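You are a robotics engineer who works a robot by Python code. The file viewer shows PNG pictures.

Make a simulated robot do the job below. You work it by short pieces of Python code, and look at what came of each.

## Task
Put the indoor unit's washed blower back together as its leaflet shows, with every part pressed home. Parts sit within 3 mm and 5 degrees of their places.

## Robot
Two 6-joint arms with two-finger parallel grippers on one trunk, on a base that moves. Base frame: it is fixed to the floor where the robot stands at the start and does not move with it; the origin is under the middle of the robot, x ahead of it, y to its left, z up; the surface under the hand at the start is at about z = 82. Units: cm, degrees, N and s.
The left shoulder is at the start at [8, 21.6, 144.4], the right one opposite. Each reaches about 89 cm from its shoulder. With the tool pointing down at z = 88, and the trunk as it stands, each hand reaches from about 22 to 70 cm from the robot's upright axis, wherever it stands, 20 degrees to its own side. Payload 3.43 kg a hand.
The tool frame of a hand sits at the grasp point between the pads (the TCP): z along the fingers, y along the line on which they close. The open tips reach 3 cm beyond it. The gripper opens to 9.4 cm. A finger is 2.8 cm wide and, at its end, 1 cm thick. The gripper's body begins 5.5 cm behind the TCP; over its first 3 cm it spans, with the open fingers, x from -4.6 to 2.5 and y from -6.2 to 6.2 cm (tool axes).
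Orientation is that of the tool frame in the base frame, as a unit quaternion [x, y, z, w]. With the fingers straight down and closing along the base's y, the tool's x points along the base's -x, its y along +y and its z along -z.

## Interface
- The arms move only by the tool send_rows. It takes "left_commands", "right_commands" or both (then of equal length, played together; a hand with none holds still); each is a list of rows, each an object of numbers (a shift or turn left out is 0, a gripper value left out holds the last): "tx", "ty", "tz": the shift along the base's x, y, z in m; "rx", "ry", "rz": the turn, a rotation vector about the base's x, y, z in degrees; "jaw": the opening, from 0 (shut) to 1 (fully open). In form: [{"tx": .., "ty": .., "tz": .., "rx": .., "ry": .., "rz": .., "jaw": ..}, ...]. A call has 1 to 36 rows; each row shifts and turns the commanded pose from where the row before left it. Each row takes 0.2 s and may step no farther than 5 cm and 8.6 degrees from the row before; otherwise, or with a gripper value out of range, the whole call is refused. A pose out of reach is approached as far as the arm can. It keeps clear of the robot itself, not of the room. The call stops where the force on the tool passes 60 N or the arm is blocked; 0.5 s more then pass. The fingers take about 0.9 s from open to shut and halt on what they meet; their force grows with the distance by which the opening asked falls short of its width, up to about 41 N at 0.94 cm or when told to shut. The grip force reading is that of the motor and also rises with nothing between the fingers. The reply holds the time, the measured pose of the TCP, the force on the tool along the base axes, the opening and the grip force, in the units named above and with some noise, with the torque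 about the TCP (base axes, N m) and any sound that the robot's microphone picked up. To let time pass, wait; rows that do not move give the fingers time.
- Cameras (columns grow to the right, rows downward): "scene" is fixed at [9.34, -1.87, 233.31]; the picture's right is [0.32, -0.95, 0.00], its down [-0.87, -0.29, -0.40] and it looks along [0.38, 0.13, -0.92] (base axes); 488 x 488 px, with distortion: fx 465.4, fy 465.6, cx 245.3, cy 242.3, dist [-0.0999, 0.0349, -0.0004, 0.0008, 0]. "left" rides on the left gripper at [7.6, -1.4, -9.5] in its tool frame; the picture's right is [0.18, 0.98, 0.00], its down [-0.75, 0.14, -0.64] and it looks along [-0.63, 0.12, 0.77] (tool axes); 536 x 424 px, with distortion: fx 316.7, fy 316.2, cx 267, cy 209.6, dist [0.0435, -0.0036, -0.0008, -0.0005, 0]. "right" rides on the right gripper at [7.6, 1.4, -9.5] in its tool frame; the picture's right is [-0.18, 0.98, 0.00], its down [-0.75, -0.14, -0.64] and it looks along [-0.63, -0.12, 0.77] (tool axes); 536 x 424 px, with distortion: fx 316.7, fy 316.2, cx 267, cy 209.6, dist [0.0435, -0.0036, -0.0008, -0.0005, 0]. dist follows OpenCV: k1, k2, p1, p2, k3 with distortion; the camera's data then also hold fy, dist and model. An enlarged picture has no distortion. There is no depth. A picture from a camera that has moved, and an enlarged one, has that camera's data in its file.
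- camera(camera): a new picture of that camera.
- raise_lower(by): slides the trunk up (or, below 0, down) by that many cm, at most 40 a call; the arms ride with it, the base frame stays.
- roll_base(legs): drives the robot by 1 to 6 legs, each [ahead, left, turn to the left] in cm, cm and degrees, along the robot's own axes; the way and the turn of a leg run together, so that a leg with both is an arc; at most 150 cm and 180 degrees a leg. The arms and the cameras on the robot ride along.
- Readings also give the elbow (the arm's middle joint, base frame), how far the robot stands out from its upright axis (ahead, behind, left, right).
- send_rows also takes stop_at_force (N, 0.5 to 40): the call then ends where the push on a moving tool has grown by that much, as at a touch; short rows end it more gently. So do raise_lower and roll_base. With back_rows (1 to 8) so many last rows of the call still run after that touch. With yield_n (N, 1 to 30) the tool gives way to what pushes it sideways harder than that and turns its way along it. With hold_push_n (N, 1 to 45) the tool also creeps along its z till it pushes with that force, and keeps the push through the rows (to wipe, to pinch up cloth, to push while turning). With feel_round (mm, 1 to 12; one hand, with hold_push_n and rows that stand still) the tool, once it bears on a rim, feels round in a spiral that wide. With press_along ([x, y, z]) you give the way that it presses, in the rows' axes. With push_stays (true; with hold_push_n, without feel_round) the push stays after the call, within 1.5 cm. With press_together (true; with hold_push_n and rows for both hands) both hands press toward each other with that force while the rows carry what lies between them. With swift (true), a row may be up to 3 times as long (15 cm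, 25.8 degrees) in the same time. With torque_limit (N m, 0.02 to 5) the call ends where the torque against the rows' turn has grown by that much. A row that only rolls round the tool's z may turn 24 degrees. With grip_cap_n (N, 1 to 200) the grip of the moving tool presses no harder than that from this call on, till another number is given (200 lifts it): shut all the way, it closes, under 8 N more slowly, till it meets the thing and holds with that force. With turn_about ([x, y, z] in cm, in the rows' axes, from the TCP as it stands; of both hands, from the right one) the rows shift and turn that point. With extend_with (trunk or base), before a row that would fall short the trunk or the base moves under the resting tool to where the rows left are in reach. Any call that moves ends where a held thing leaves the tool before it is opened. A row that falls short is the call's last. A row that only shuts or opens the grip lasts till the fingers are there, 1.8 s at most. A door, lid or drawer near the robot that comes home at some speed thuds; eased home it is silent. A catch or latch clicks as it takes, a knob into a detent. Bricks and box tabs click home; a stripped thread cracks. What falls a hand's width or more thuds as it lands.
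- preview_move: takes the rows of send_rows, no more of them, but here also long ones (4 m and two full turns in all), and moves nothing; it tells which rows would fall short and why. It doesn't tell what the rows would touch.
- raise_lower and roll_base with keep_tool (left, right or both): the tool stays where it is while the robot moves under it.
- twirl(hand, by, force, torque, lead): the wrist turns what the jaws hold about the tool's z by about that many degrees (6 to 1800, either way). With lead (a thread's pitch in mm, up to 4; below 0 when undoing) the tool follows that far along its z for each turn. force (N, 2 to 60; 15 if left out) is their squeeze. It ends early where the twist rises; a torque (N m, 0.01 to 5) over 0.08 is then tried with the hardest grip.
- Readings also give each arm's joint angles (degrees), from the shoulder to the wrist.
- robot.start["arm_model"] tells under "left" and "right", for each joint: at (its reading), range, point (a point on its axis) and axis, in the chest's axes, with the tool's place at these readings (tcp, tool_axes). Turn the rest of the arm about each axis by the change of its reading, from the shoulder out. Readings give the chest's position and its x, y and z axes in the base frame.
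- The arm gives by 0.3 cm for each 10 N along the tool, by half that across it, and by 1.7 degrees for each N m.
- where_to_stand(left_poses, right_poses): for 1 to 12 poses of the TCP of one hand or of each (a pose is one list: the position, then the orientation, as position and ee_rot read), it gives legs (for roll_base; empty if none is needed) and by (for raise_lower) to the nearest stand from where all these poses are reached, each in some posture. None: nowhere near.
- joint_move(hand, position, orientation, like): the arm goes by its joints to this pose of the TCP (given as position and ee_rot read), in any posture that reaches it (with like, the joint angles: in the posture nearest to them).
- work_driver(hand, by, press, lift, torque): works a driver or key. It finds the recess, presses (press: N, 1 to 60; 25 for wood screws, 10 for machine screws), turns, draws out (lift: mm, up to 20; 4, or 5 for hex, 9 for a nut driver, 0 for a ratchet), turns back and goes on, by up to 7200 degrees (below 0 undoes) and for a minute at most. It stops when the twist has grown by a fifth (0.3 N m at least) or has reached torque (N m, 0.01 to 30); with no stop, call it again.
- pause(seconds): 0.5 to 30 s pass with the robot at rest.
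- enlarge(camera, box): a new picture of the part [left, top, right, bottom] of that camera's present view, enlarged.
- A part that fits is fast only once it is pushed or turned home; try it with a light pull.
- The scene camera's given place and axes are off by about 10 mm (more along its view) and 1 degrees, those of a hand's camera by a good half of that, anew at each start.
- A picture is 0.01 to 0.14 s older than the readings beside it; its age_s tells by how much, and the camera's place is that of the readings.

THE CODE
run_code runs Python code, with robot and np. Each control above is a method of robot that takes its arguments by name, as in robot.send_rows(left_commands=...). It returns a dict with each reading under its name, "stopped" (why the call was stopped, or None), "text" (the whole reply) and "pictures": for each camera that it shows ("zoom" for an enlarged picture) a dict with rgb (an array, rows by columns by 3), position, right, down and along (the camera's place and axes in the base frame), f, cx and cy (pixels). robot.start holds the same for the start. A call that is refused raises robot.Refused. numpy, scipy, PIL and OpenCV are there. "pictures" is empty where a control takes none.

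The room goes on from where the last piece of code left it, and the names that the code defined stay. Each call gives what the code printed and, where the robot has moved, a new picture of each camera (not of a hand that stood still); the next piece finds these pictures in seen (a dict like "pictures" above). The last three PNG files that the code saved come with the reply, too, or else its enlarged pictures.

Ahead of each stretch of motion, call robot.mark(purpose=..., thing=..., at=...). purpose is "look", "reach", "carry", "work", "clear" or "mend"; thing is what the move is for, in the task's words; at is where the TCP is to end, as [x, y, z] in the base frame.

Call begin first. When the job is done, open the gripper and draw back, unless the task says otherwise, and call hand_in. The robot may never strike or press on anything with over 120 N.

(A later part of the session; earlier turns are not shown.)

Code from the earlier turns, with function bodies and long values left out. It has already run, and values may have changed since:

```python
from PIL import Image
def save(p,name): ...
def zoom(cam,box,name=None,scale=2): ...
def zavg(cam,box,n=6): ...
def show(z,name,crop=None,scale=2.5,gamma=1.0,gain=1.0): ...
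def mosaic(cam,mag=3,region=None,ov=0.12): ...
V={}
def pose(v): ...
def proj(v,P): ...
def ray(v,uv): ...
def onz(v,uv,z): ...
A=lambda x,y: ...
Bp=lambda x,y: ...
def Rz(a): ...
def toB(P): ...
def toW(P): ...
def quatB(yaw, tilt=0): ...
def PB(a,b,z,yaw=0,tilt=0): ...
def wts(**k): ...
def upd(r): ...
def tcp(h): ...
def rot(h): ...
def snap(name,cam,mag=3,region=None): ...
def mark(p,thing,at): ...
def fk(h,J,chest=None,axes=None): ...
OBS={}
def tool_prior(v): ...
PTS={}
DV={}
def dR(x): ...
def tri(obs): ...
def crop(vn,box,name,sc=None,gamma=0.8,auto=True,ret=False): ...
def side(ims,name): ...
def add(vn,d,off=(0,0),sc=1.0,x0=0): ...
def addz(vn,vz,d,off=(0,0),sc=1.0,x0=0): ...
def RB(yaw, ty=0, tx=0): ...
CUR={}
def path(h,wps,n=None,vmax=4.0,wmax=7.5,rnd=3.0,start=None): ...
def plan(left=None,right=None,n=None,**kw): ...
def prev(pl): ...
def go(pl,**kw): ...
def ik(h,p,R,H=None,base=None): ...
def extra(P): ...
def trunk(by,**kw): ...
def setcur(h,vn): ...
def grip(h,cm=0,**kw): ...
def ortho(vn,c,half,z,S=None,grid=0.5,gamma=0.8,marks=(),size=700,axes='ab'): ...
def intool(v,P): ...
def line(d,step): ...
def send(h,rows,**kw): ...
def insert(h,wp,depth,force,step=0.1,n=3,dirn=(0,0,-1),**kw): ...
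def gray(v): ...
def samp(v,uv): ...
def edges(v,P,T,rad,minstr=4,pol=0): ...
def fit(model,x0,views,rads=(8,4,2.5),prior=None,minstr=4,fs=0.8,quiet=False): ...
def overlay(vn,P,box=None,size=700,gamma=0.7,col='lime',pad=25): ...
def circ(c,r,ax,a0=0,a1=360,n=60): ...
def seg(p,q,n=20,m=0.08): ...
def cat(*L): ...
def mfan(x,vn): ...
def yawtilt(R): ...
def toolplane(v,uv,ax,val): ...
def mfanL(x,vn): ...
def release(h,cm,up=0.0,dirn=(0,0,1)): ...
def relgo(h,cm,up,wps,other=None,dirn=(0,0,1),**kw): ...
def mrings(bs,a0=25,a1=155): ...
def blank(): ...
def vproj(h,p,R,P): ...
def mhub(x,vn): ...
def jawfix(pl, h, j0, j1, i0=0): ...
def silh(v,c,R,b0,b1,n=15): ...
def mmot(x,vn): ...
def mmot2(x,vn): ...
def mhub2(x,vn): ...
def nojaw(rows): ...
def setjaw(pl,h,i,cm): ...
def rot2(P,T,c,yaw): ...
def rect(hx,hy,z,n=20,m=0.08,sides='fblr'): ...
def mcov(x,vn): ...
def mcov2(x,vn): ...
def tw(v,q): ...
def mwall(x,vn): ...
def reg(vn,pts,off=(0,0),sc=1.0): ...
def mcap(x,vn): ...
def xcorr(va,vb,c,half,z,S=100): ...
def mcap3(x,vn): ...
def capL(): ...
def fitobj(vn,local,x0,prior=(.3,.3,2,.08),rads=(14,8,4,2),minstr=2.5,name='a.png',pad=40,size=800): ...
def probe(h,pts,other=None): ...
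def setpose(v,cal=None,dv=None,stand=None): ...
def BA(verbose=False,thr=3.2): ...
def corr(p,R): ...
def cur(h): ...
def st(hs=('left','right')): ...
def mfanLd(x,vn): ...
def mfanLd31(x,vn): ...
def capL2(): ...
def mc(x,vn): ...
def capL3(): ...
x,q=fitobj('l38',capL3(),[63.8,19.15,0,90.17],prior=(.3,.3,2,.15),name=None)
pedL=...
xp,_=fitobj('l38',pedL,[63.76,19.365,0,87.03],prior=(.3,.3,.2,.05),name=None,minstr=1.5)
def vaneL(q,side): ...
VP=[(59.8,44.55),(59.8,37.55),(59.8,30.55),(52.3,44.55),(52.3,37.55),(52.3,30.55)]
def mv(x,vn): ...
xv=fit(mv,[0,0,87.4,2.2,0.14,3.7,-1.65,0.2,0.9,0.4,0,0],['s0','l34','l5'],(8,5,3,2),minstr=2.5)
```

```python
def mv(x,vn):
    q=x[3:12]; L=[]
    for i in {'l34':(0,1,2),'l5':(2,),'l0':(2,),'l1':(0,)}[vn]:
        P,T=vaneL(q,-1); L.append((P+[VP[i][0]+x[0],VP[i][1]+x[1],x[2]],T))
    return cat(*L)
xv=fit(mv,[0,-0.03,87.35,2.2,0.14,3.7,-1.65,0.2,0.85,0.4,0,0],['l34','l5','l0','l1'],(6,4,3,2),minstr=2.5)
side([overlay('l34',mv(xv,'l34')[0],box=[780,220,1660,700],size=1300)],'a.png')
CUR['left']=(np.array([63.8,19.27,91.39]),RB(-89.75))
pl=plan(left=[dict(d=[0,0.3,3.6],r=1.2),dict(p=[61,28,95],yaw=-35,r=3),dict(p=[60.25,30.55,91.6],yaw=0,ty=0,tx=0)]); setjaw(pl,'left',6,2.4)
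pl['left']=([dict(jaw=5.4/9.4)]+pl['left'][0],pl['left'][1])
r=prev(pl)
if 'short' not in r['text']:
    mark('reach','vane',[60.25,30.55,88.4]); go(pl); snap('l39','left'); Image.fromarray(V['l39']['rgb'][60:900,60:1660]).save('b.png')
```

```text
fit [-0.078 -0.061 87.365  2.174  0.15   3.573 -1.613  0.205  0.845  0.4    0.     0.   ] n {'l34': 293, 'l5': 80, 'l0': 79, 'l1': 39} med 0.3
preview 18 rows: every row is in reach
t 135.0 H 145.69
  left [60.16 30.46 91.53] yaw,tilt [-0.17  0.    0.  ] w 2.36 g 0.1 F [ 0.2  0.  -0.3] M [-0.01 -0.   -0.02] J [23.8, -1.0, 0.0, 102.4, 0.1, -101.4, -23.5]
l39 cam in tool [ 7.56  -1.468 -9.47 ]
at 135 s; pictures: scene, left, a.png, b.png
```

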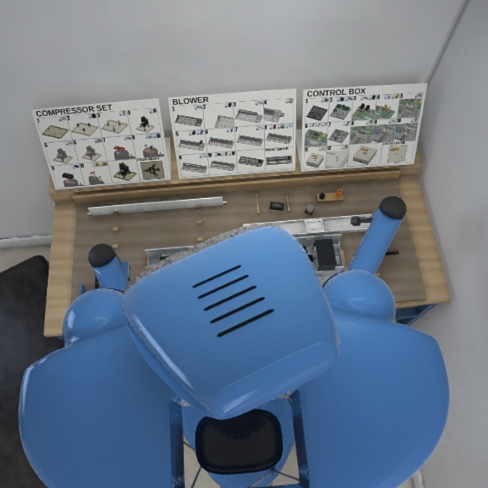

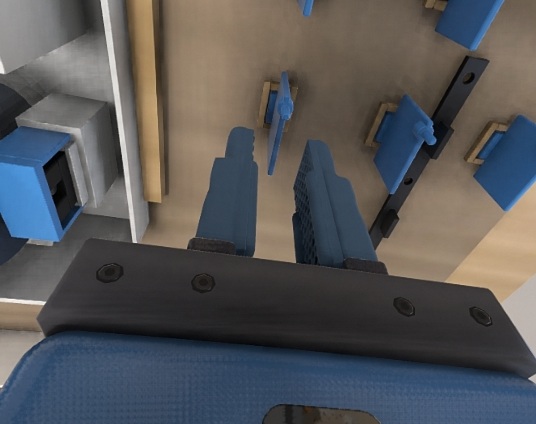

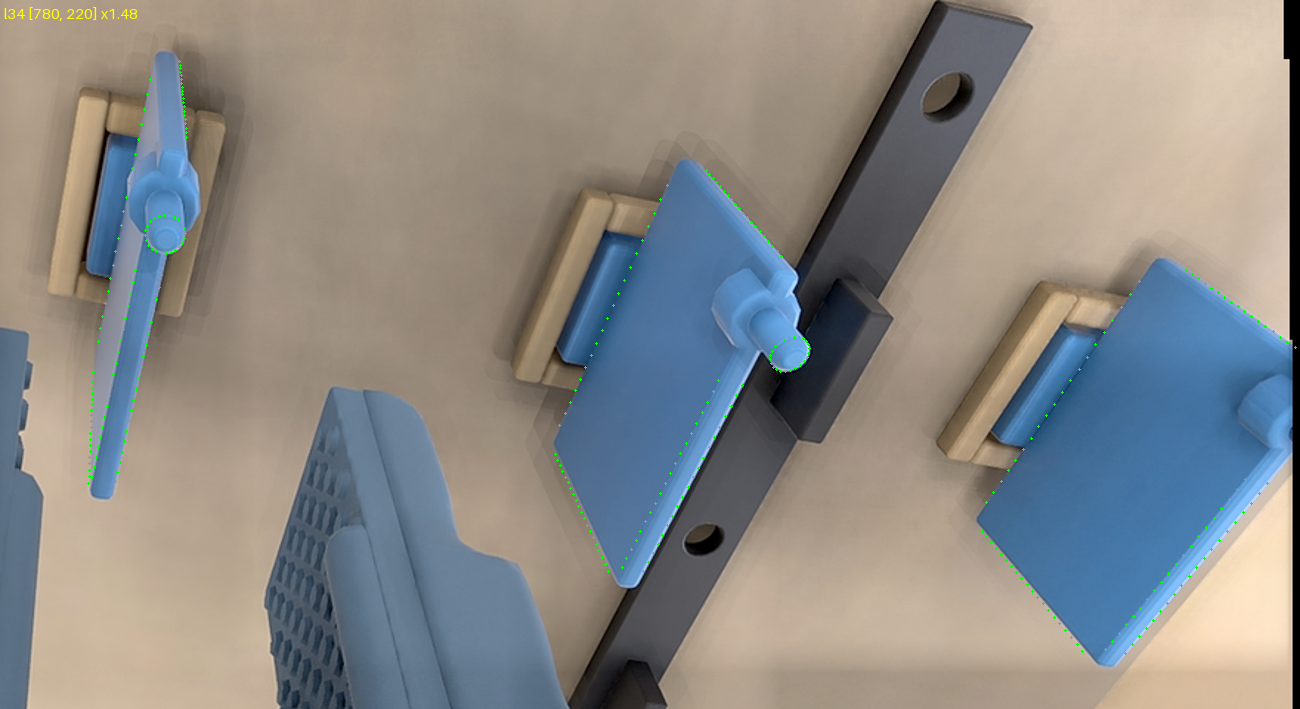

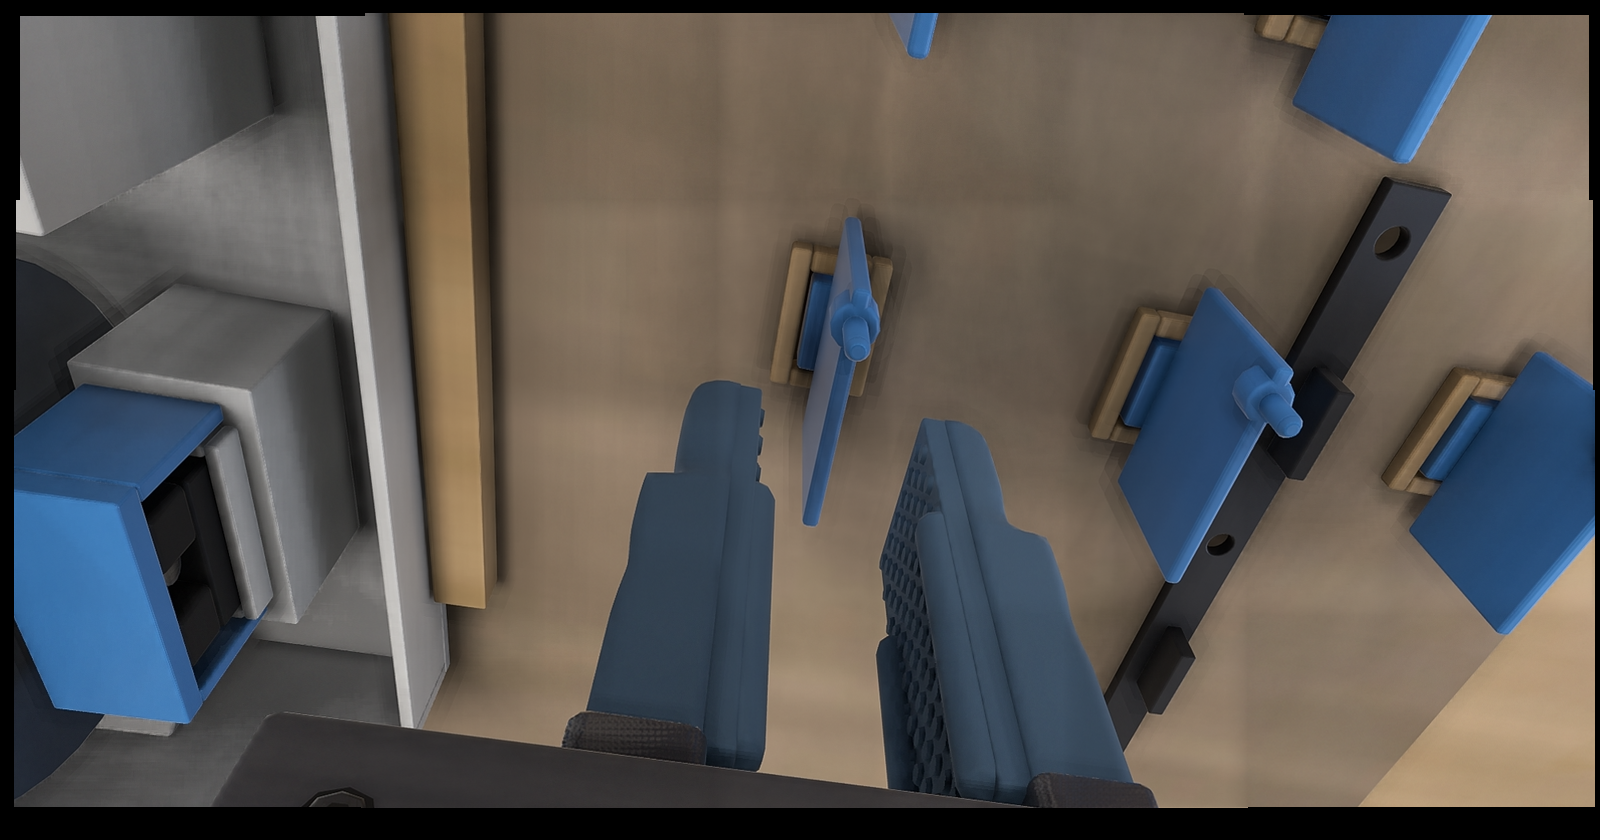

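```python
def vaneH():
    hl,ht,h=2.19,0.15,3.6
    return cat(seg([-0.9,ht,-0.03],[hl,ht,-0.03],24),seg([hl,-ht,0],[hl,-ht,-h],20),seg([hl-.02,-ht,-.03],[hl-.02,ht,-.03],8,.25),seg([-hl,-ht,-h],[hl,-ht,-h],24),
       seg([-hl,ht,-0.7],[-hl,ht,-h],20),seg([-hl+.02,-ht,-h+.03],[-hl+.02,ht,-h+.03],8,.25),circ([-1.61,0,0.845],0.205,'z',-90,90,n=16))
VP=[(a-0.07,b-0.05) for a,b in VP]
def pickvane(i,vn):
    x,q=fitobj(vn,vaneH(),[*VP[i],0,87.37],prior=(.3,.3,1,.06),rads=(12,6,3,2),pad=90,size=600)
    setcur('left',vn); tg=np.array([x[0]+0.5,x[1],x[3]+1.0])
    assert np.linalg.norm(tg[:2]-cur('left')[0][:2])<0.5
    mark('reach','vane',tg); go(plan(left=[dict(p=tg,yaw=0,ty=0,tx=0)])); grip('left',0)
    return x
x=pickvane(2,'l39')
snap('l40','left',6,[240,70,330,200]); crop('l40',[1540,520,1940,1260],'b.png',1.6,gamma=0.7)
```

```text
fit [59.623 30.487  0.497 87.41 ] n {'l39': 116} med 0.37
 in tool [0.555 0.044 4.119] tool [60.17  30.442 91.529] [-0.286  0.12  -0.03 ]
t 136.1 H 145.69
  left [60.08 30.52 88.41] yaw,tilt [ 0.19 -0.02 -0.11] w 2.36 g 0.1 F [-0.8 -0.2  0.2] M [ 0.01  0.   -0.01] J [24.0, -1.3, 0.0, 96.9, 0.0, -95.7, -23.3]
t 136.8 H 145.69
  left [60.12 30.46 88.57] yaw,tilt [ 0.19 -0.02 -0.11] w 0.16 g 41.5 F [-0.3  0.2 -0.1] M [-0.01 -0.    0.02] J [24.0, -1.2, 0.0, 97.0, 0.0, -95.9, -23.3]
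l40 cam in tool [ 7.583 -1.434 -9.254]
b.png l40 off [1540, 520] sc 1.6
at 137 s; pictures: scene, left, a.png, b.png
```

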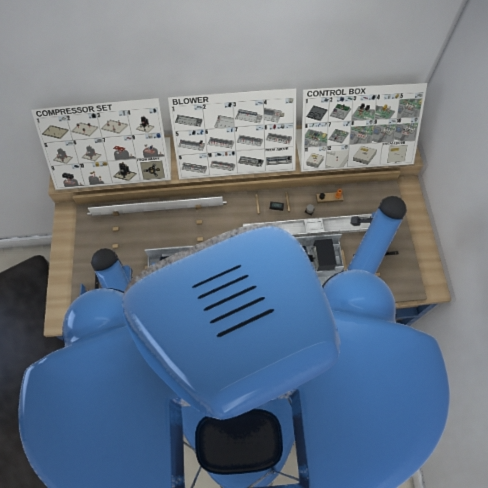

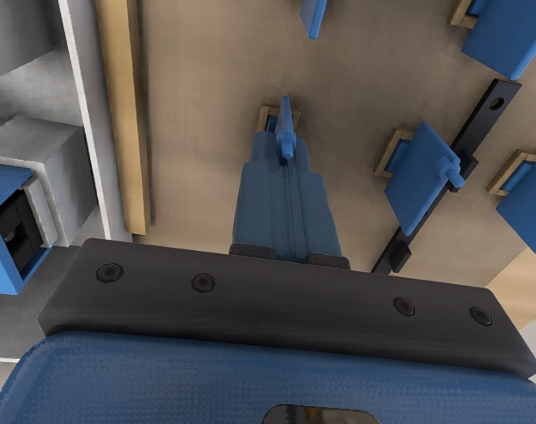

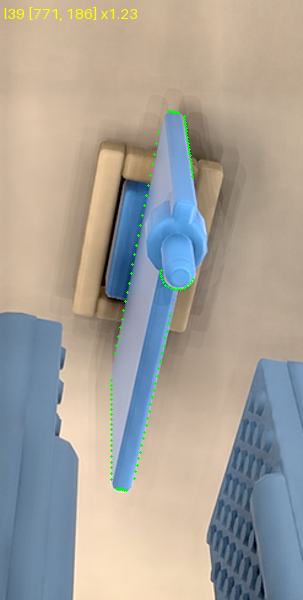

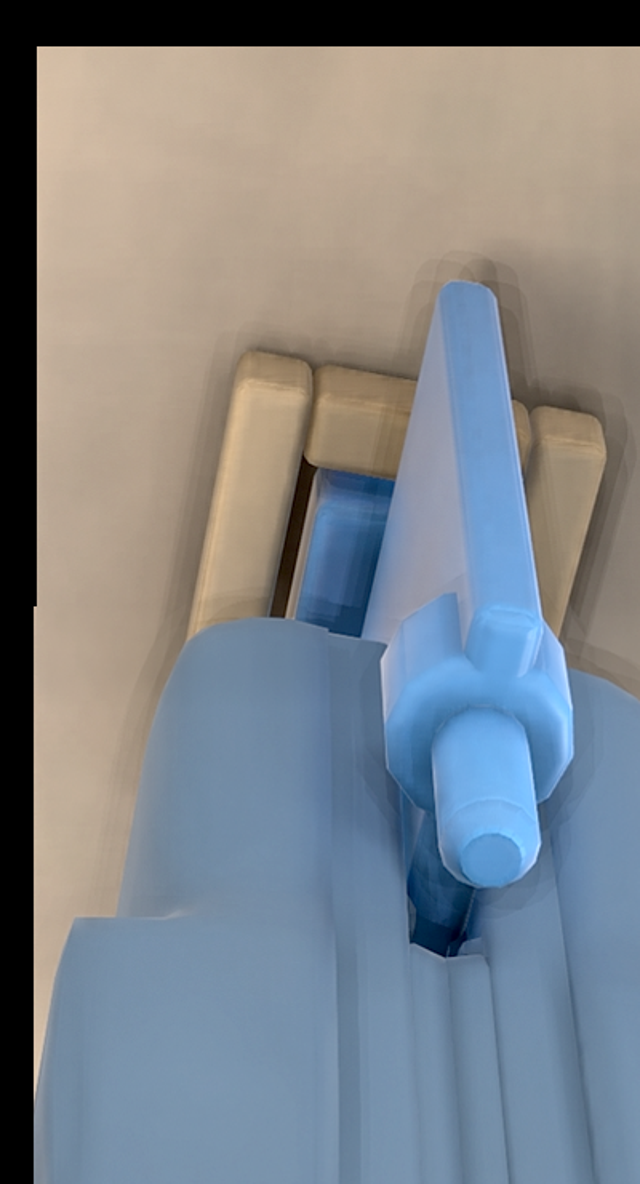

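```python
side([ortho('l36',(55.3,13),2,83.8,size=480),ortho('l0',(55.3,6),2,83.8,size=480),ortho('r0',(55.3,-26),2,83.8,size=480)],'a.png')
side([ortho('s0',(55.3,13),2,83.8,size=480),ortho('s0',(55.3,6),2,83.8,size=480),ortho('s0',(55.3,-26),2,83.8,size=480)],'b.png')
```

```text
at 137 s; pictures: a.png, b.png
```

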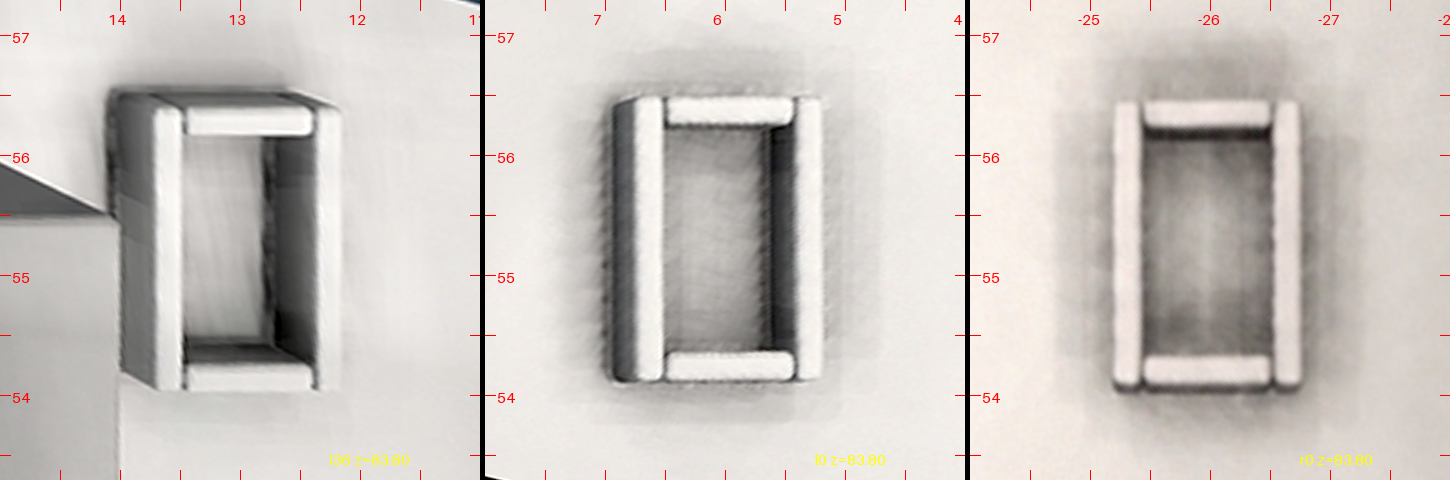

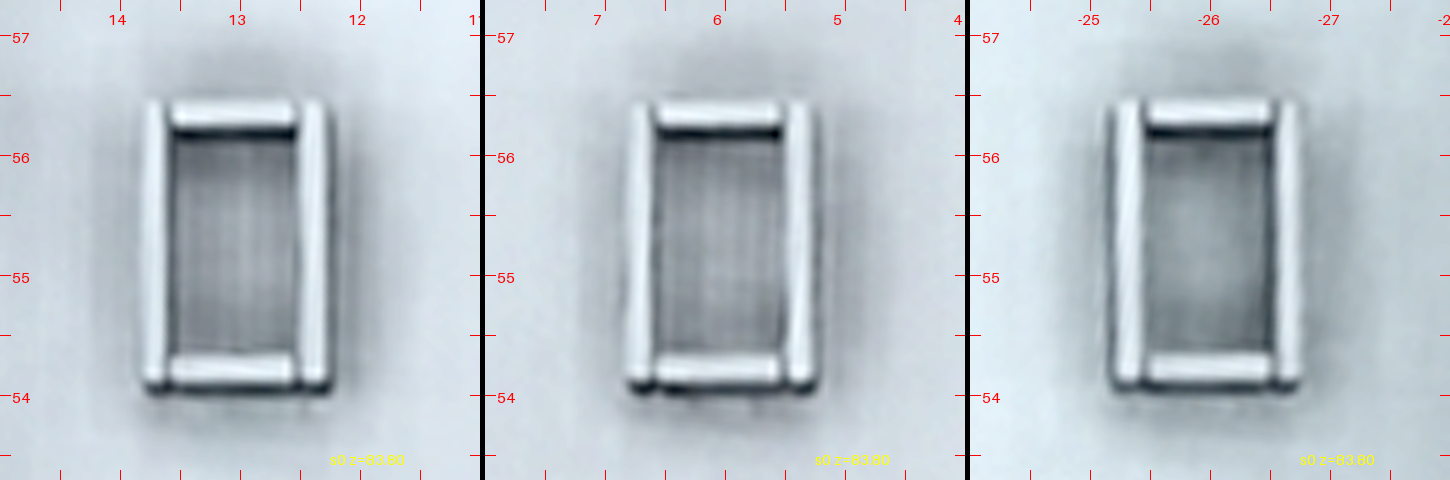

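```python
SOCK=[(55.27,b) for b in (13.0,6.0,-1.0,-12.0,-19.0,-26.0)]
def vaneG():
    hl,ht,h=2.19,0.15,3.6
    return cat(seg([-hl,ht,-0.9],[-hl,ht,-h],24),seg([-hl,-ht,-h],[-0.9,-ht,-h],16),seg([-hl+.02,-ht,-h+.03],[-hl+.02,ht,-h+.03],10,.25),circ([-1.61,0,0.845],0.205,'z',-90,90,n=24),
               seg([-1.61,0.23,0.2],[-1.61,0.23,0.7],8),seg([-1.61,-0.23,0.2],[-1.61,-0.23,0.7],8))
v=V['l40']; setpose(v); c=tw(v,[0.5,0,1.1])
x,VQ=fitobj('l40',vaneG(),[c[0],c[1],0,c[2]],prior=(.3,.2,.05,.12),rads=(10,5,3,2),pad=100,size=700)
def carryvane(k,qx=0.5):
    p0=cur('left')[0]; tg=np.array([SOCK[k][0]+qx,SOCK[k][1],89.85])
    pl=plan(left=[dict(p=[p0[0],p0[1],96.8],r=3),dict(p=[tg[0],max(tg[1],13.0),97.6],r=3 if k==0 else 6)]+([dict(p=[tg[0],tg[1],94.5],r=3)] if k else [])+[dict(p=tg,yaw=0,ty=0,tx=0)],vmax=4.2)
    r=prev(pl)
    if 'short' not in r['text']:
        mark('carry','vane',tg-[0,0,1.1]); go(pl); return True
carryvane(0,VQ[0])
snap('l41','left',6,[240,70,330,200]); crop('l41',[1540,520,1940,1260],'b.png',1.6,gamma=0.7)
```

```text
fit [59.691 30.451  0.001 87.54 ] n {'l40': 63} med 0.27
 in tool [ 0.429 -0.007  0.984] tool [60.12  30.46  88.523] [ 0.148 -0.028 -0.06 ]
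preview 13 rows: every row is in reach
t 139.8 H 145.69
  left [55.72 13.11 89.69] yaw,tilt [ 0.19 -0.02 -0.11] w 0.16 g 40.6 F [-0.6  0.1 -0.3] M [-0.02 -0.01 -0.02] J [-6.9, -12.3, 0.0, 110.2, 0.1, -98.0, 7.6]
l41 cam in tool [ 7.587 -1.444 -9.394]
b.png l41 off [1540, 520] sc 1.6
at 140 s; pictures: scene, left, a.png, b.png
```

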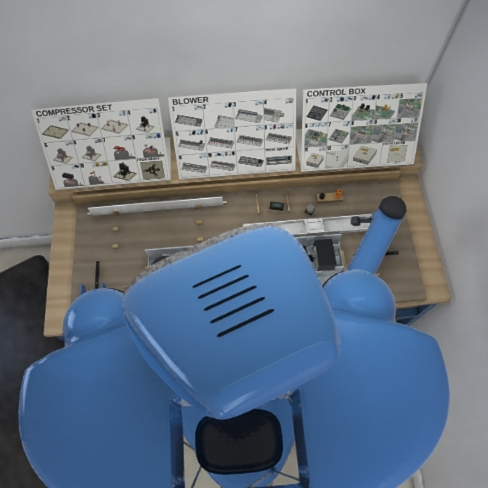

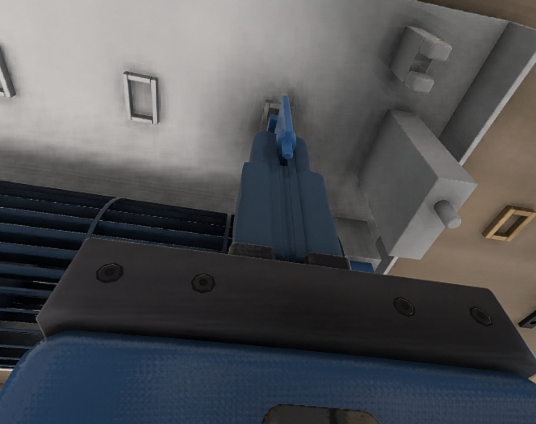

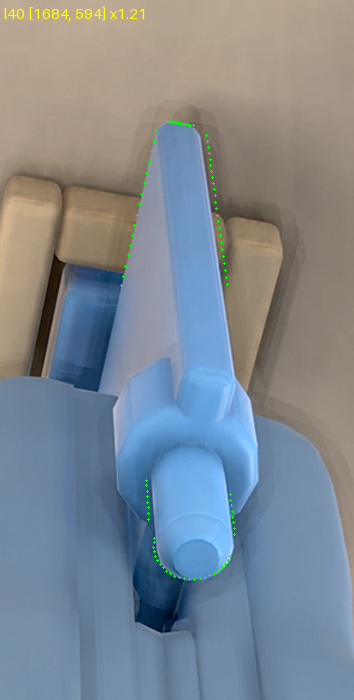

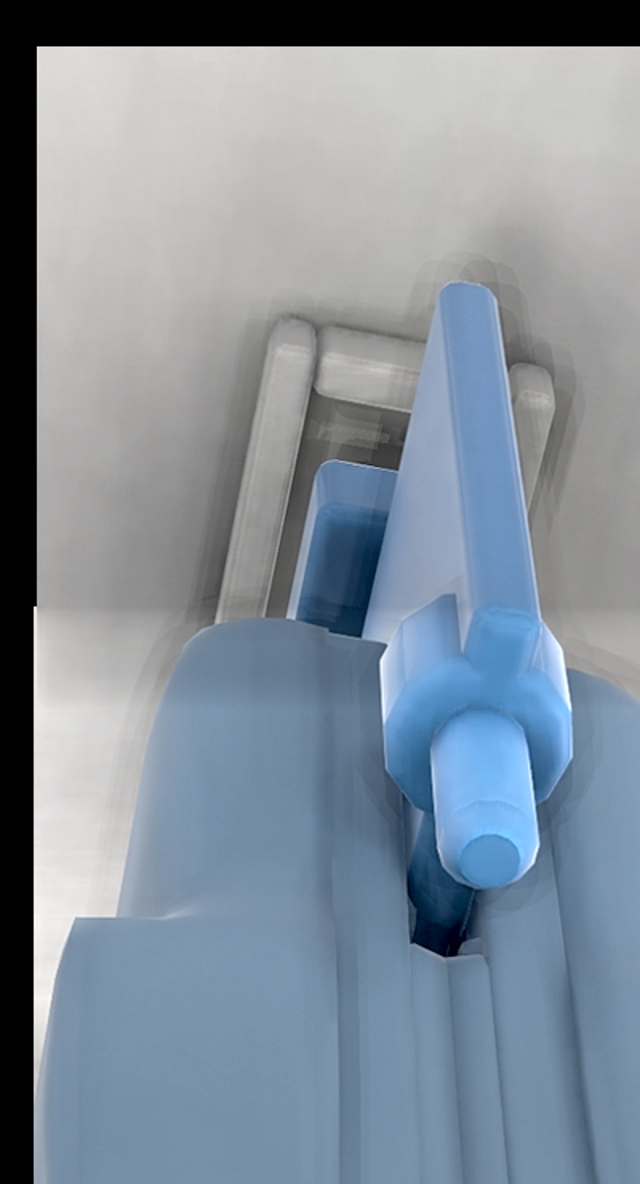

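```python
import inspect
print(V['l41']['rgb'].shape, V['l41'].keys())
a=ortho('l41',(55.27,13),2.0,83.9,marks=[(55.27+sa*1.2,13+sb*0.8) for sa in (-1,1) for sb in (-1,1)]+[(55.27+sa*.95,13+sb*0.55) for sa in (-1,1) for sb in (-1,1)],size=900)
a.save('a.png')
crop('l41',(1400,380,2040,1100),'b.png',sc=1.5)
```

```text
(2784, 3456, 3) dict_keys(['cam', 'rgb', 'f', 'cx', 'cy', 'R0', 'p0', 'mag', 'name', 'tp', 'tR', 'w', 'J'])
b.png l41 off (1400, 380) sc 1.5
at 140 s; pictures: a.png, b.png
```

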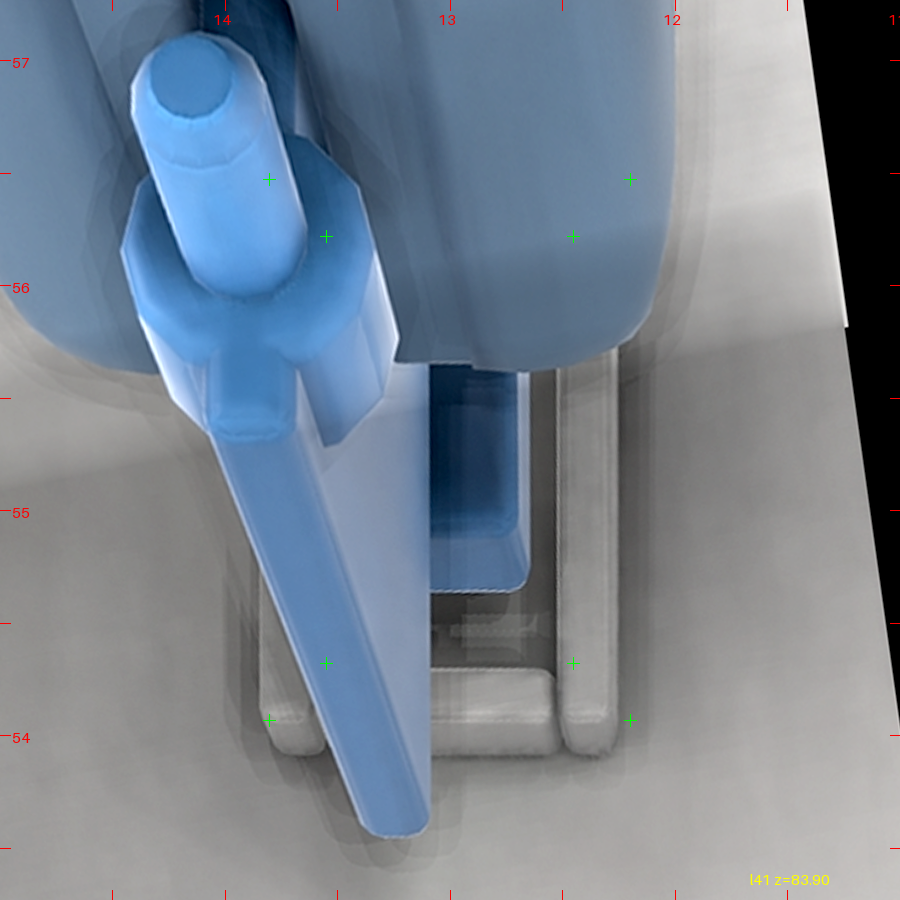

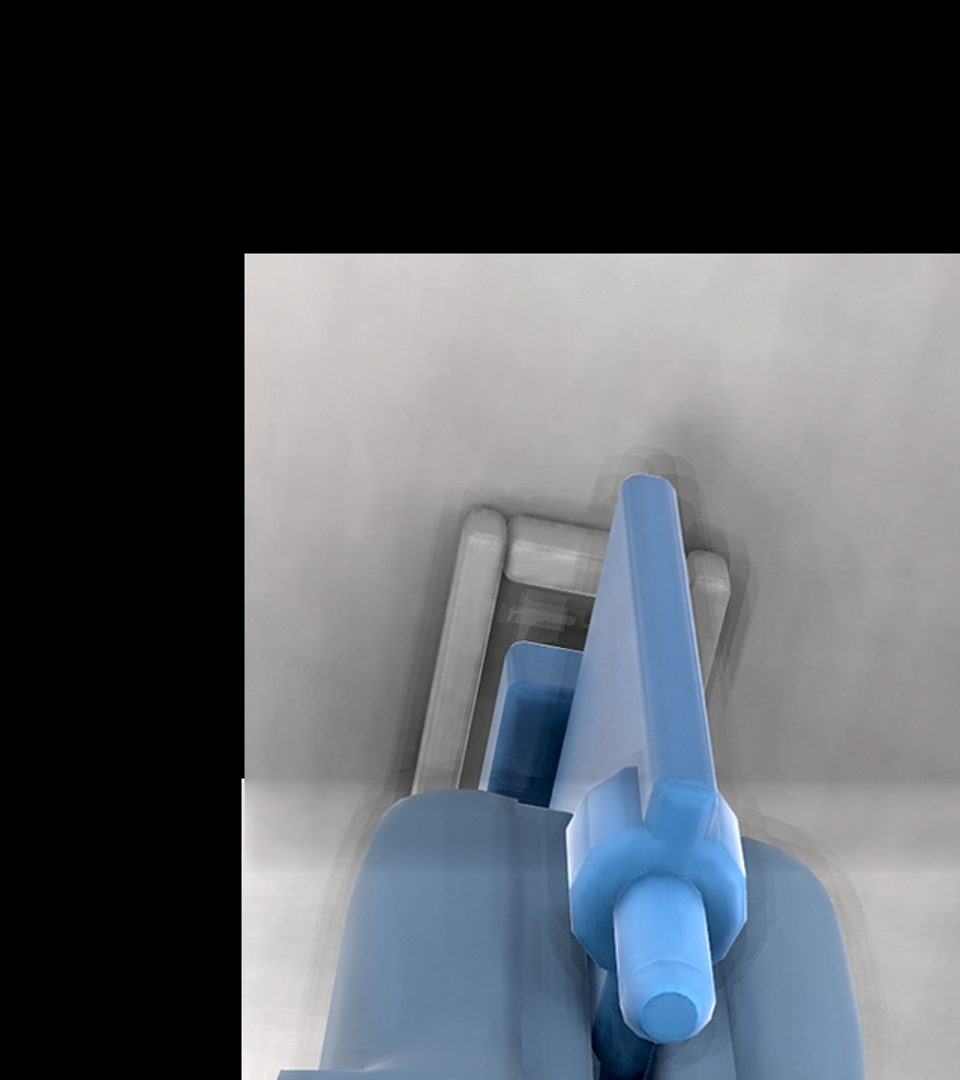

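```python
def sockM():
    return cat(seg([-0.95,-0.5,-0.05],[-0.95,-0.1,-0.05],14,.05), seg([-0.85,-0.53,-0.03],[0.2,-0.53,-0.03],20), seg([-1.1,-0.8,-0.05],[0.2,-0.8,-0.05],20), seg([-1.15,0.8,-0.05],[-0.6,0.8,-0.05],10))
def footM():
    return cat(seg([-0.9,-0.43,0.04],[-0.9,-0.05,0.04],14,.05), seg([-0.8,-0.5,0.04],[0.0,-0.5,0.04],20))
def vanemeas(vn,k,qz=5.37,show=True):
    v=V[vn]; setpose(v); T=toB(v['Tp'])
    xs,_=fitobj(vn,sockM(),[*SOCK[k],0,83.9],prior=(.3,.3,.3,.001),rads=(9,5,3,2),name=None)
    f0=toB(tw(v,FQ)) if 'FQ' in globals() else np.array([T[0]-0.37,T[1],T[2]-qz])
    xf,q=fitobj(vn,footM(),[f0[0],f0[1],0,f0[2]],prior=(.3,.3,.3,.001),rads=(5,3,2),name=None)
    Ps=rot2(*sockM(),xs[:2],xs[2])[0]+[0,0,xs[3]]; Pf=rot2(*footM(),xf[:2],xf[2])[0]+[0,0,xf[3]]
    if show: overlay(vn,np.r_[Ps,Pf],pad=50,size=700).save('a.png')
    d=xs[:2]-xf[:2]; print('move',d,'h',xf[3]-83.9); return d,xf[3]-83.9,q
d,h,q=vanemeas('l41',0)
x,q2=fitobj('l41',vaneG(),[55.3,13.1,0,88.6],prior=(.3,.3,1,.3),rads=(6,3,2),name='b.png',pad=50,size=700)
```

```text
fit [55.271 13.058  0.022 83.9  ] n {'l41': 64} med 0.07
 in tool [ 0.446 -0.043  5.772] tool [55.719 13.104 89.671] [ 0.184 -0.023 -0.022]
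fit [55.35  13.105  0.018 84.301] n {'l41': 34} med 0.03
 in tool [0.367 0.004 5.37 ] tool [55.719 13.104 89.671] [ 0.184 -0.023 -0.022]
move [-0.079 -0.048] h 0.40149987077684557
fit [55.308 13.167  2.694 88.663] n {'l41': 81} med 0.35
 in tool [0.411 0.065 1.008] tool [55.719 13.104 89.671] [ 0.184 -0.023 -0.022]
at 140 s; pictures: a.png, b.png
```

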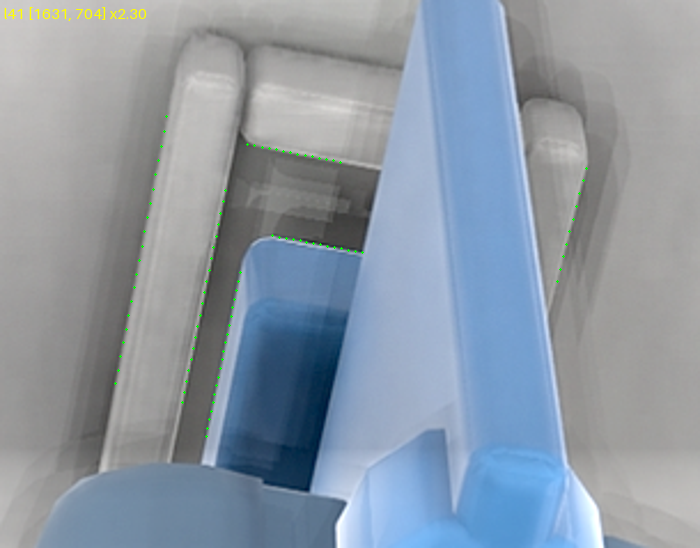

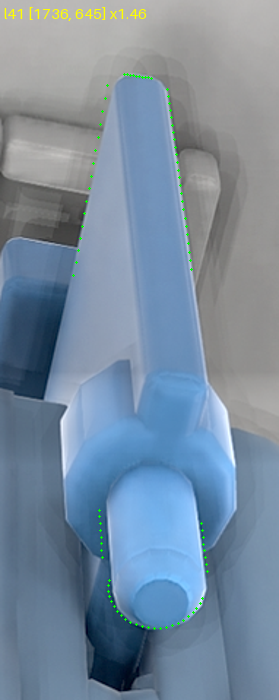

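```python
FQ=np.array([0.37,0,5.37])
setcur('left','l41'); p=cur('left')[0]
tg=p+[d[0],d[1],-0.22]
mark('work','vane',[tg[0],tg[1],88.7])
r=insert('left',dict(p=tg),1.5,16,step=0.15,n=2)
v=snap('l42','left',6,[240,70,330,200])
d,h,q=vanemeas('l42',0)
```

```text
t 142.7 H 145.67
  left [55.74 12.94 88.77] yaw,tilt [0.19 0.   0.  ] w 0.16 g 40.9 F [-0.1  0.9  0.6] M [ 0.03 -0.03 -0.01] J [-7.0, -12.4, 0.0, 108.7, 0.0, -96.4, 7.7]
  >> heard: snap
  >> stopped in row 12 (left hand): the force on the tool changed by as much as was asked; the commanded pose now lies on the row's line, as far along as the tool got
l42 cam in tool [ 7.709 -1.269 -9.57 ]
fit [55.351 12.966  0.013 83.9  ] n {'l42': 56} med 0.18
 in tool [ 0.379 -0.008  4.888] tool [55.722 12.972 88.789] [0.159 0.092 0.038]
fit [ 55.784 -11.015   0.     83.418] n {'l42': 0} med 0.0
 in tool [  0.013 -23.991   5.355] tool [55.722 12.972 88.789] [0.159 0.092 0.038]
move [-0.432 23.981] h -0.4817466248742761
at 143 s; pictures: scene, left, a.png
```

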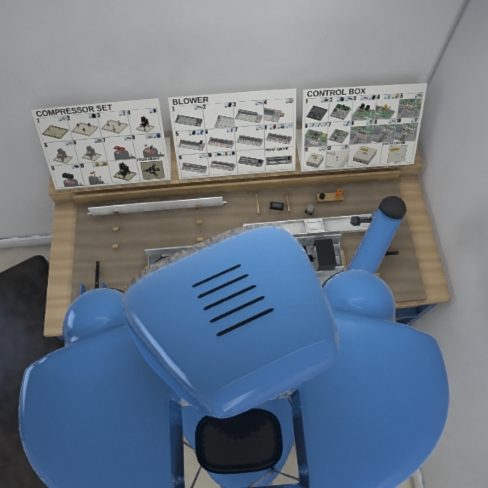

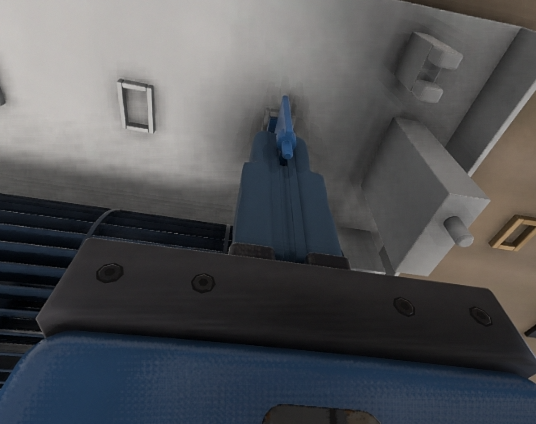

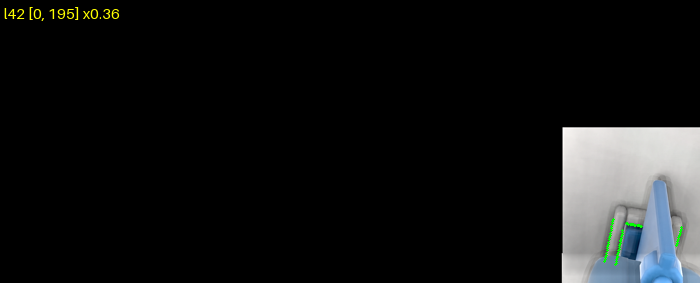

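```python
def vanemeas(vn,k,show=True):
    v=V[vn]; setpose(v); T=toB(v['Tp'])
    xs,_=fitobj(vn,sockM(),[*SOCK[k],0,83.9],prior=(.3,.3,.3,.001),rads=(12,6,3,2),name=None)
    f0=tw(v,FQ)
    xf,q=fitobj(vn,footM(),[f0[0],f0[1],0,f0[2]],prior=(.3,.3,.3,.001),rads=(6,3,2),name=None)
    Ps=rot2(*sockM(),xs[:2],xs[2])[0]+[0,0,xs[3]]; Pf=rot2(*footM(),xf[:2],xf[2])[0]+[0,0,xf[3]]
    if show: overlay(vn,np.r_[Ps,Pf],pad=50,size=700).save('a.png')
    d=xs[:2]-xf[:2]; print('move',d,'h',xf[3]-83.9); return d,xf[3]-83.9,q
crop('l42',(1560,520,2000,1000),'a.png',sc=2)
print(VP,SOCK)
print(probe('left',[([55.7,b,z],0) for b in (6,-1,-12,-19,-26) for z in (88.6,95)]))
```

```text
a.png l42 off (1560, 520) sc 2
[(59.73, 44.5), (59.73, 37.5), (59.73, 30.5), (52.23, 44.5), (52.23, 37.5), (52.23, 30.5)] [(55.27, 13.0), (55.27, 6.0), (55.27, -1.0), (55.27, -12.0), (55.27, -19.0), (55.27, -26.0)]
left ([55.7, -26, 95], 0) every row is in reach
None
at 143 s; pictures: scene, a.png
```

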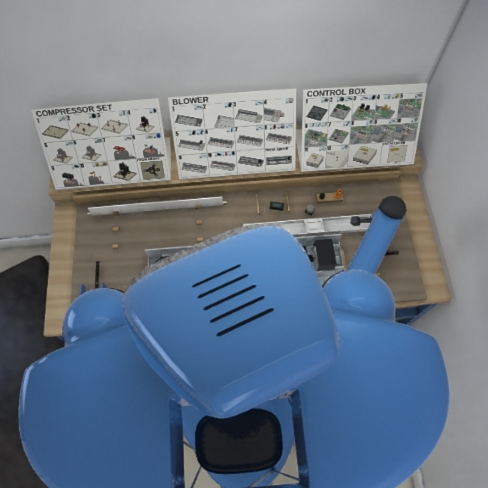

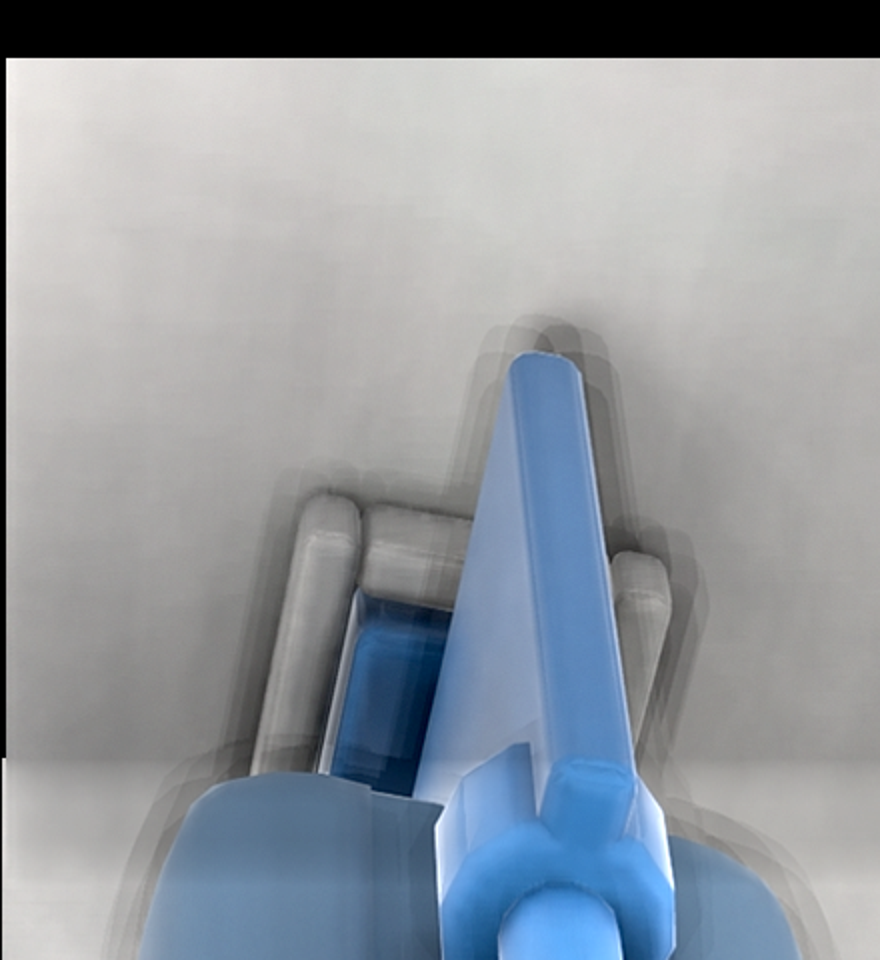

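```python
def tovane(i):
    p0=cur('left')[0]
    mark('clear','vane',p0+[0,0,4]); grip('left',2.4)
    p0=cur('left')[0]; tg=np.array([VP[i][0]+0.5,VP[i][1],91.6])
    wps=[dict(p=[p0[0],p0[1],94.3 if p0[1]<10 else 96.0],r=2.0)]
    if p0[1]<10: wps+=[dict(p=[55.7,15,96.0],r=6)]
    wps+=[dict(p=[tg[0],tg[1]-1.0,96.0],r=3.5),dict(p=tg,yaw=0,ty=0,tx=0)]
    pl=plan(left=wps,vmax=4.2); r=prev(pl)
    if 'short' not in r['text']:
        mark('reach','vane',tg-[0,0,3.2]); go(pl); return True
if tovane(5):
    v=snap('l43','left',3,[180,0,380,230])
    x,q=fitobj('l43',vaneH(),[*VP[5],0,87.37],prior=(.3,.3,1,.06),rads=(12,6,3,2),pad=90,size=600)
```

```text
t 143.5 H 145.69
  left [55.75 12.82 88.77] yaw,tilt [ 0.19  0.11 -0.02] w 2.36 g 0.0 F [-0.2  0.6  0.5] M [ 0.02 -0.01  0.  ] J [-7.3, -12.4, 0.0, 108.6, 0.0, -96.3, 8.0]
preview 10 rows: every row is in reach
t 145.9 H 145.69
  left [52.68 30.57 91.46] yaw,tilt [-0.17  0.11 -0.02] w 2.36 g 0.0 F [0.6 0.5 0.6] M [-0.05  0.    0.01] J [30.1, -11.6, 0.0, 112.9, 0.1, -101.2, -29.9]
l43 cam in tool [ 7.557 -1.432 -9.384]
fit [52.19  30.486  0.606 87.332] n {'l43': 116} med 0.4
 in tool [ 0.515 -0.071  4.106] tool [52.694 30.562 91.44 ] [-0.319  0.162 -0.096]
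at 146 s; pictures: scene, left, a.png
```

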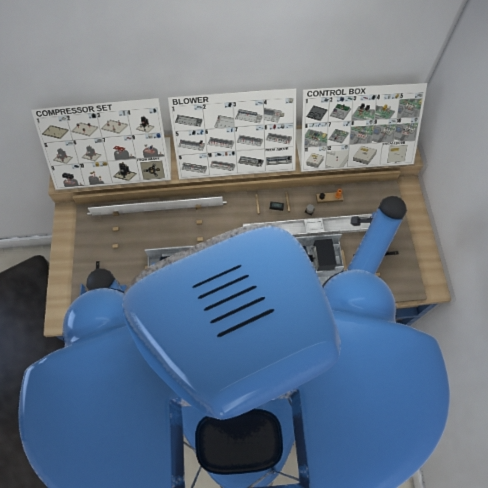

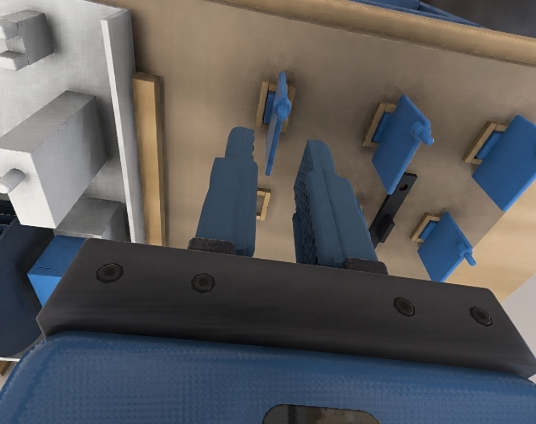

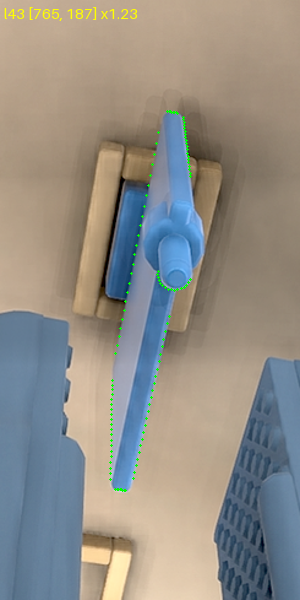

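```python
x=pickvane(5,'l43')
if carryvane(1,0.44):
    v=snap('l44','left',6,[240,70,330,200])
    d,h,q=vanemeas('l44',1)
```

```text
fit [52.19  30.486  0.606 87.332] n {'l43': 116} med 0.4
 in tool [ 0.515 -0.071  4.106] tool [52.694 30.562 91.44 ] [-0.319  0.162 -0.096]
t 146.8 H 145.69
  left [52.52 30.49 88.44] yaw,tilt [ 0.19  0.09 -0.14] w 2.36 g 0.1 F [-0.3 -0.4 -0.4] M [-0.02 -0.02  0.02] J [30.1, -11.8, 0.0, 107.4, 0.1, -95.6, -29.4]
t 147.6 H 145.69
  left [52.53 30.48 88.42] yaw,tilt [0.19 0.   0.  ] w 0.17 g 40.9 F [-0.3 -0.2 -0. ] M [-0.01  0.    0.01] J [30.1, -11.8, 0.0, 107.4, 0.0, -95.5, -29.4]
preview 14 rows: every row is in reach
t 150.9 H 145.69
  left [55.78  5.99 89.82] yaw,tilt [ 0.3  -0.47 -0.02] w 0.17 g 41.1 F [ 1.  -0.   0.4] M [-0.    0.01  0.  ] J [-20.4, -9.4, 0.0, 107.8, 0.1, -98.8, 21.1]
l44 cam in tool [ 7.664 -1.27  -9.457]
fit [55.23   6.083 10.076 83.9  ] n {'l44': 39} med 0.82
 in tool [0.508 0.069 5.92 ] tool [55.775  6.014 89.817] [ 0.104 -0.362  0.007]
fit [55.373  6.023  0.01  84.449] n {'l44': 34} med 0.02
 in tool [0.369 0.01  5.37 ] tool [55.775  6.014 89.817] [ 0.104 -0.362  0.007]
move [-0.143  0.059] h 0.5491258874890832
at 151 s; pictures: scene, left, a.png
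```

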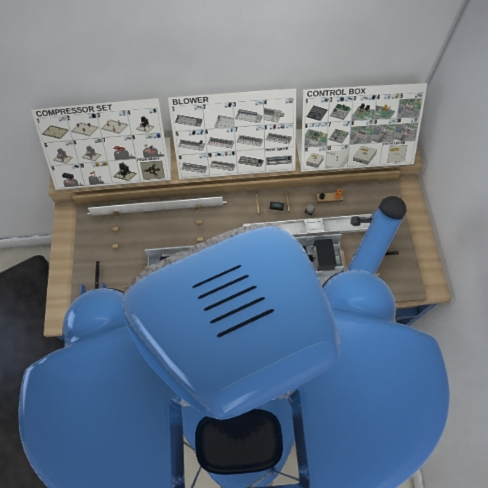

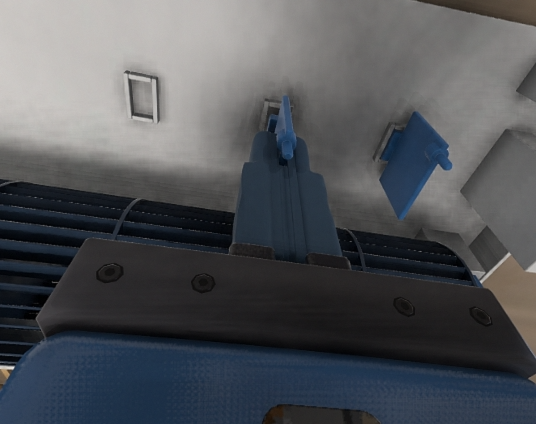

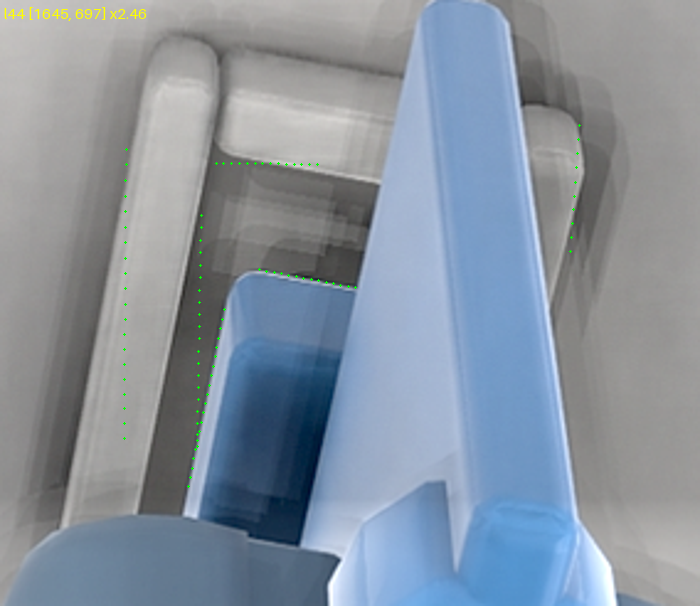

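```python
from scipy.ndimage import map_coordinates, gaussian_filter
def search(vn,P,N,rng=0.3,step=0.01,sig=0.8,eps=0.015,ch=None):
    """P: points, N: normals toward the brighter side. best (da,db)"""
    v=V[vn]; setpose(v); u0=proj(v,toW(P)); lo=np.maximum((u0.min(0)-120).astype(int),0); hi=(u0.max(0)+120).astype(int)
    a=v['rgb'][lo[1]:hi[1],lo[0]:hi[0]].astype(float); g=gaussian_filter(np.log(a.mean(2)+5) if ch is None else ch(a),sig)
    ua=proj(v,toW(P+[1e-2,0,0]))-u0; ub=proj(v,toW(P+[0,1e-2,0]))-u0; un=proj(v,toW(P+N*eps))-u0
    D=np.arange(-rng,rng+1e-9,step); A,B=np.meshgrid(D,D,indexing='ij')
    U=u0-lo+A[...,None,None]*100*ua+B[...,None,None]*100*ub
    f=lambda U:map_coordinates(g,[U[...,1],U[...,0]],order=1)
    S=np.clip(f(U+un)-f(U-un),-0.3,0.3).mean(-1); i=np.unravel_index(S.argmax(),S.shape)
    return np.array([A[i],B[i]]),S[i]
def sockN(): return np.r_[[[-1,0,0]]*14,[[0,-1,0]]*20,[[0,1,0]]*20,[[0,-1,0]]*10].astype(float)
def vanemeas(vn,k,show=True):
    v=V[vn]; setpose(v)
    Ps=sockM()[0]+[*SOCK[k],83.9]; ds,sc=search(vn,Ps,sockN()); xs=SOCK[k]+ds; Ps=Ps+[*ds,0]
    f0=tw(v,FQ)
    def m(x,vn_):
        P,T=footM(); return P+[x[0],x[1],f0[2]],T
    xf=fit(m,f0[:2],[vn],(9,5,3,2),prior=(1,1),minstr=2.5); Pf=m(xf,0)[0]; q=intool(v,toW([*xf,f0[2]]))
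    if show: overlay(vn,np.r_[Ps,Pf],pad=50,size=700).save('a.png')
    d=xs-xf; print('socket',xs,sc.round(2),'foot q',q,'move',d,'h',round(f0[2]-83.9,2)); return d,f0[2]-83.9,q
d,h,q=vanemeas('l41',0)
d,h,q=vanemeas('l44',1)
```

```text
fit [55.35  13.105] n {'l41': 34} med 0.03
socket [55.26 13.06] 0.3 foot q [0.367 0.004 5.37 ] move [-0.09  -0.045] h 0.4
fit [55.373  6.023] n {'l44': 34} med 0.02
socket [55.28  5.94] 0.3 foot q [0.369 0.01  5.37 ] move [-0.093 -0.083] h 0.55
at 151 s; pictures: a.png
```

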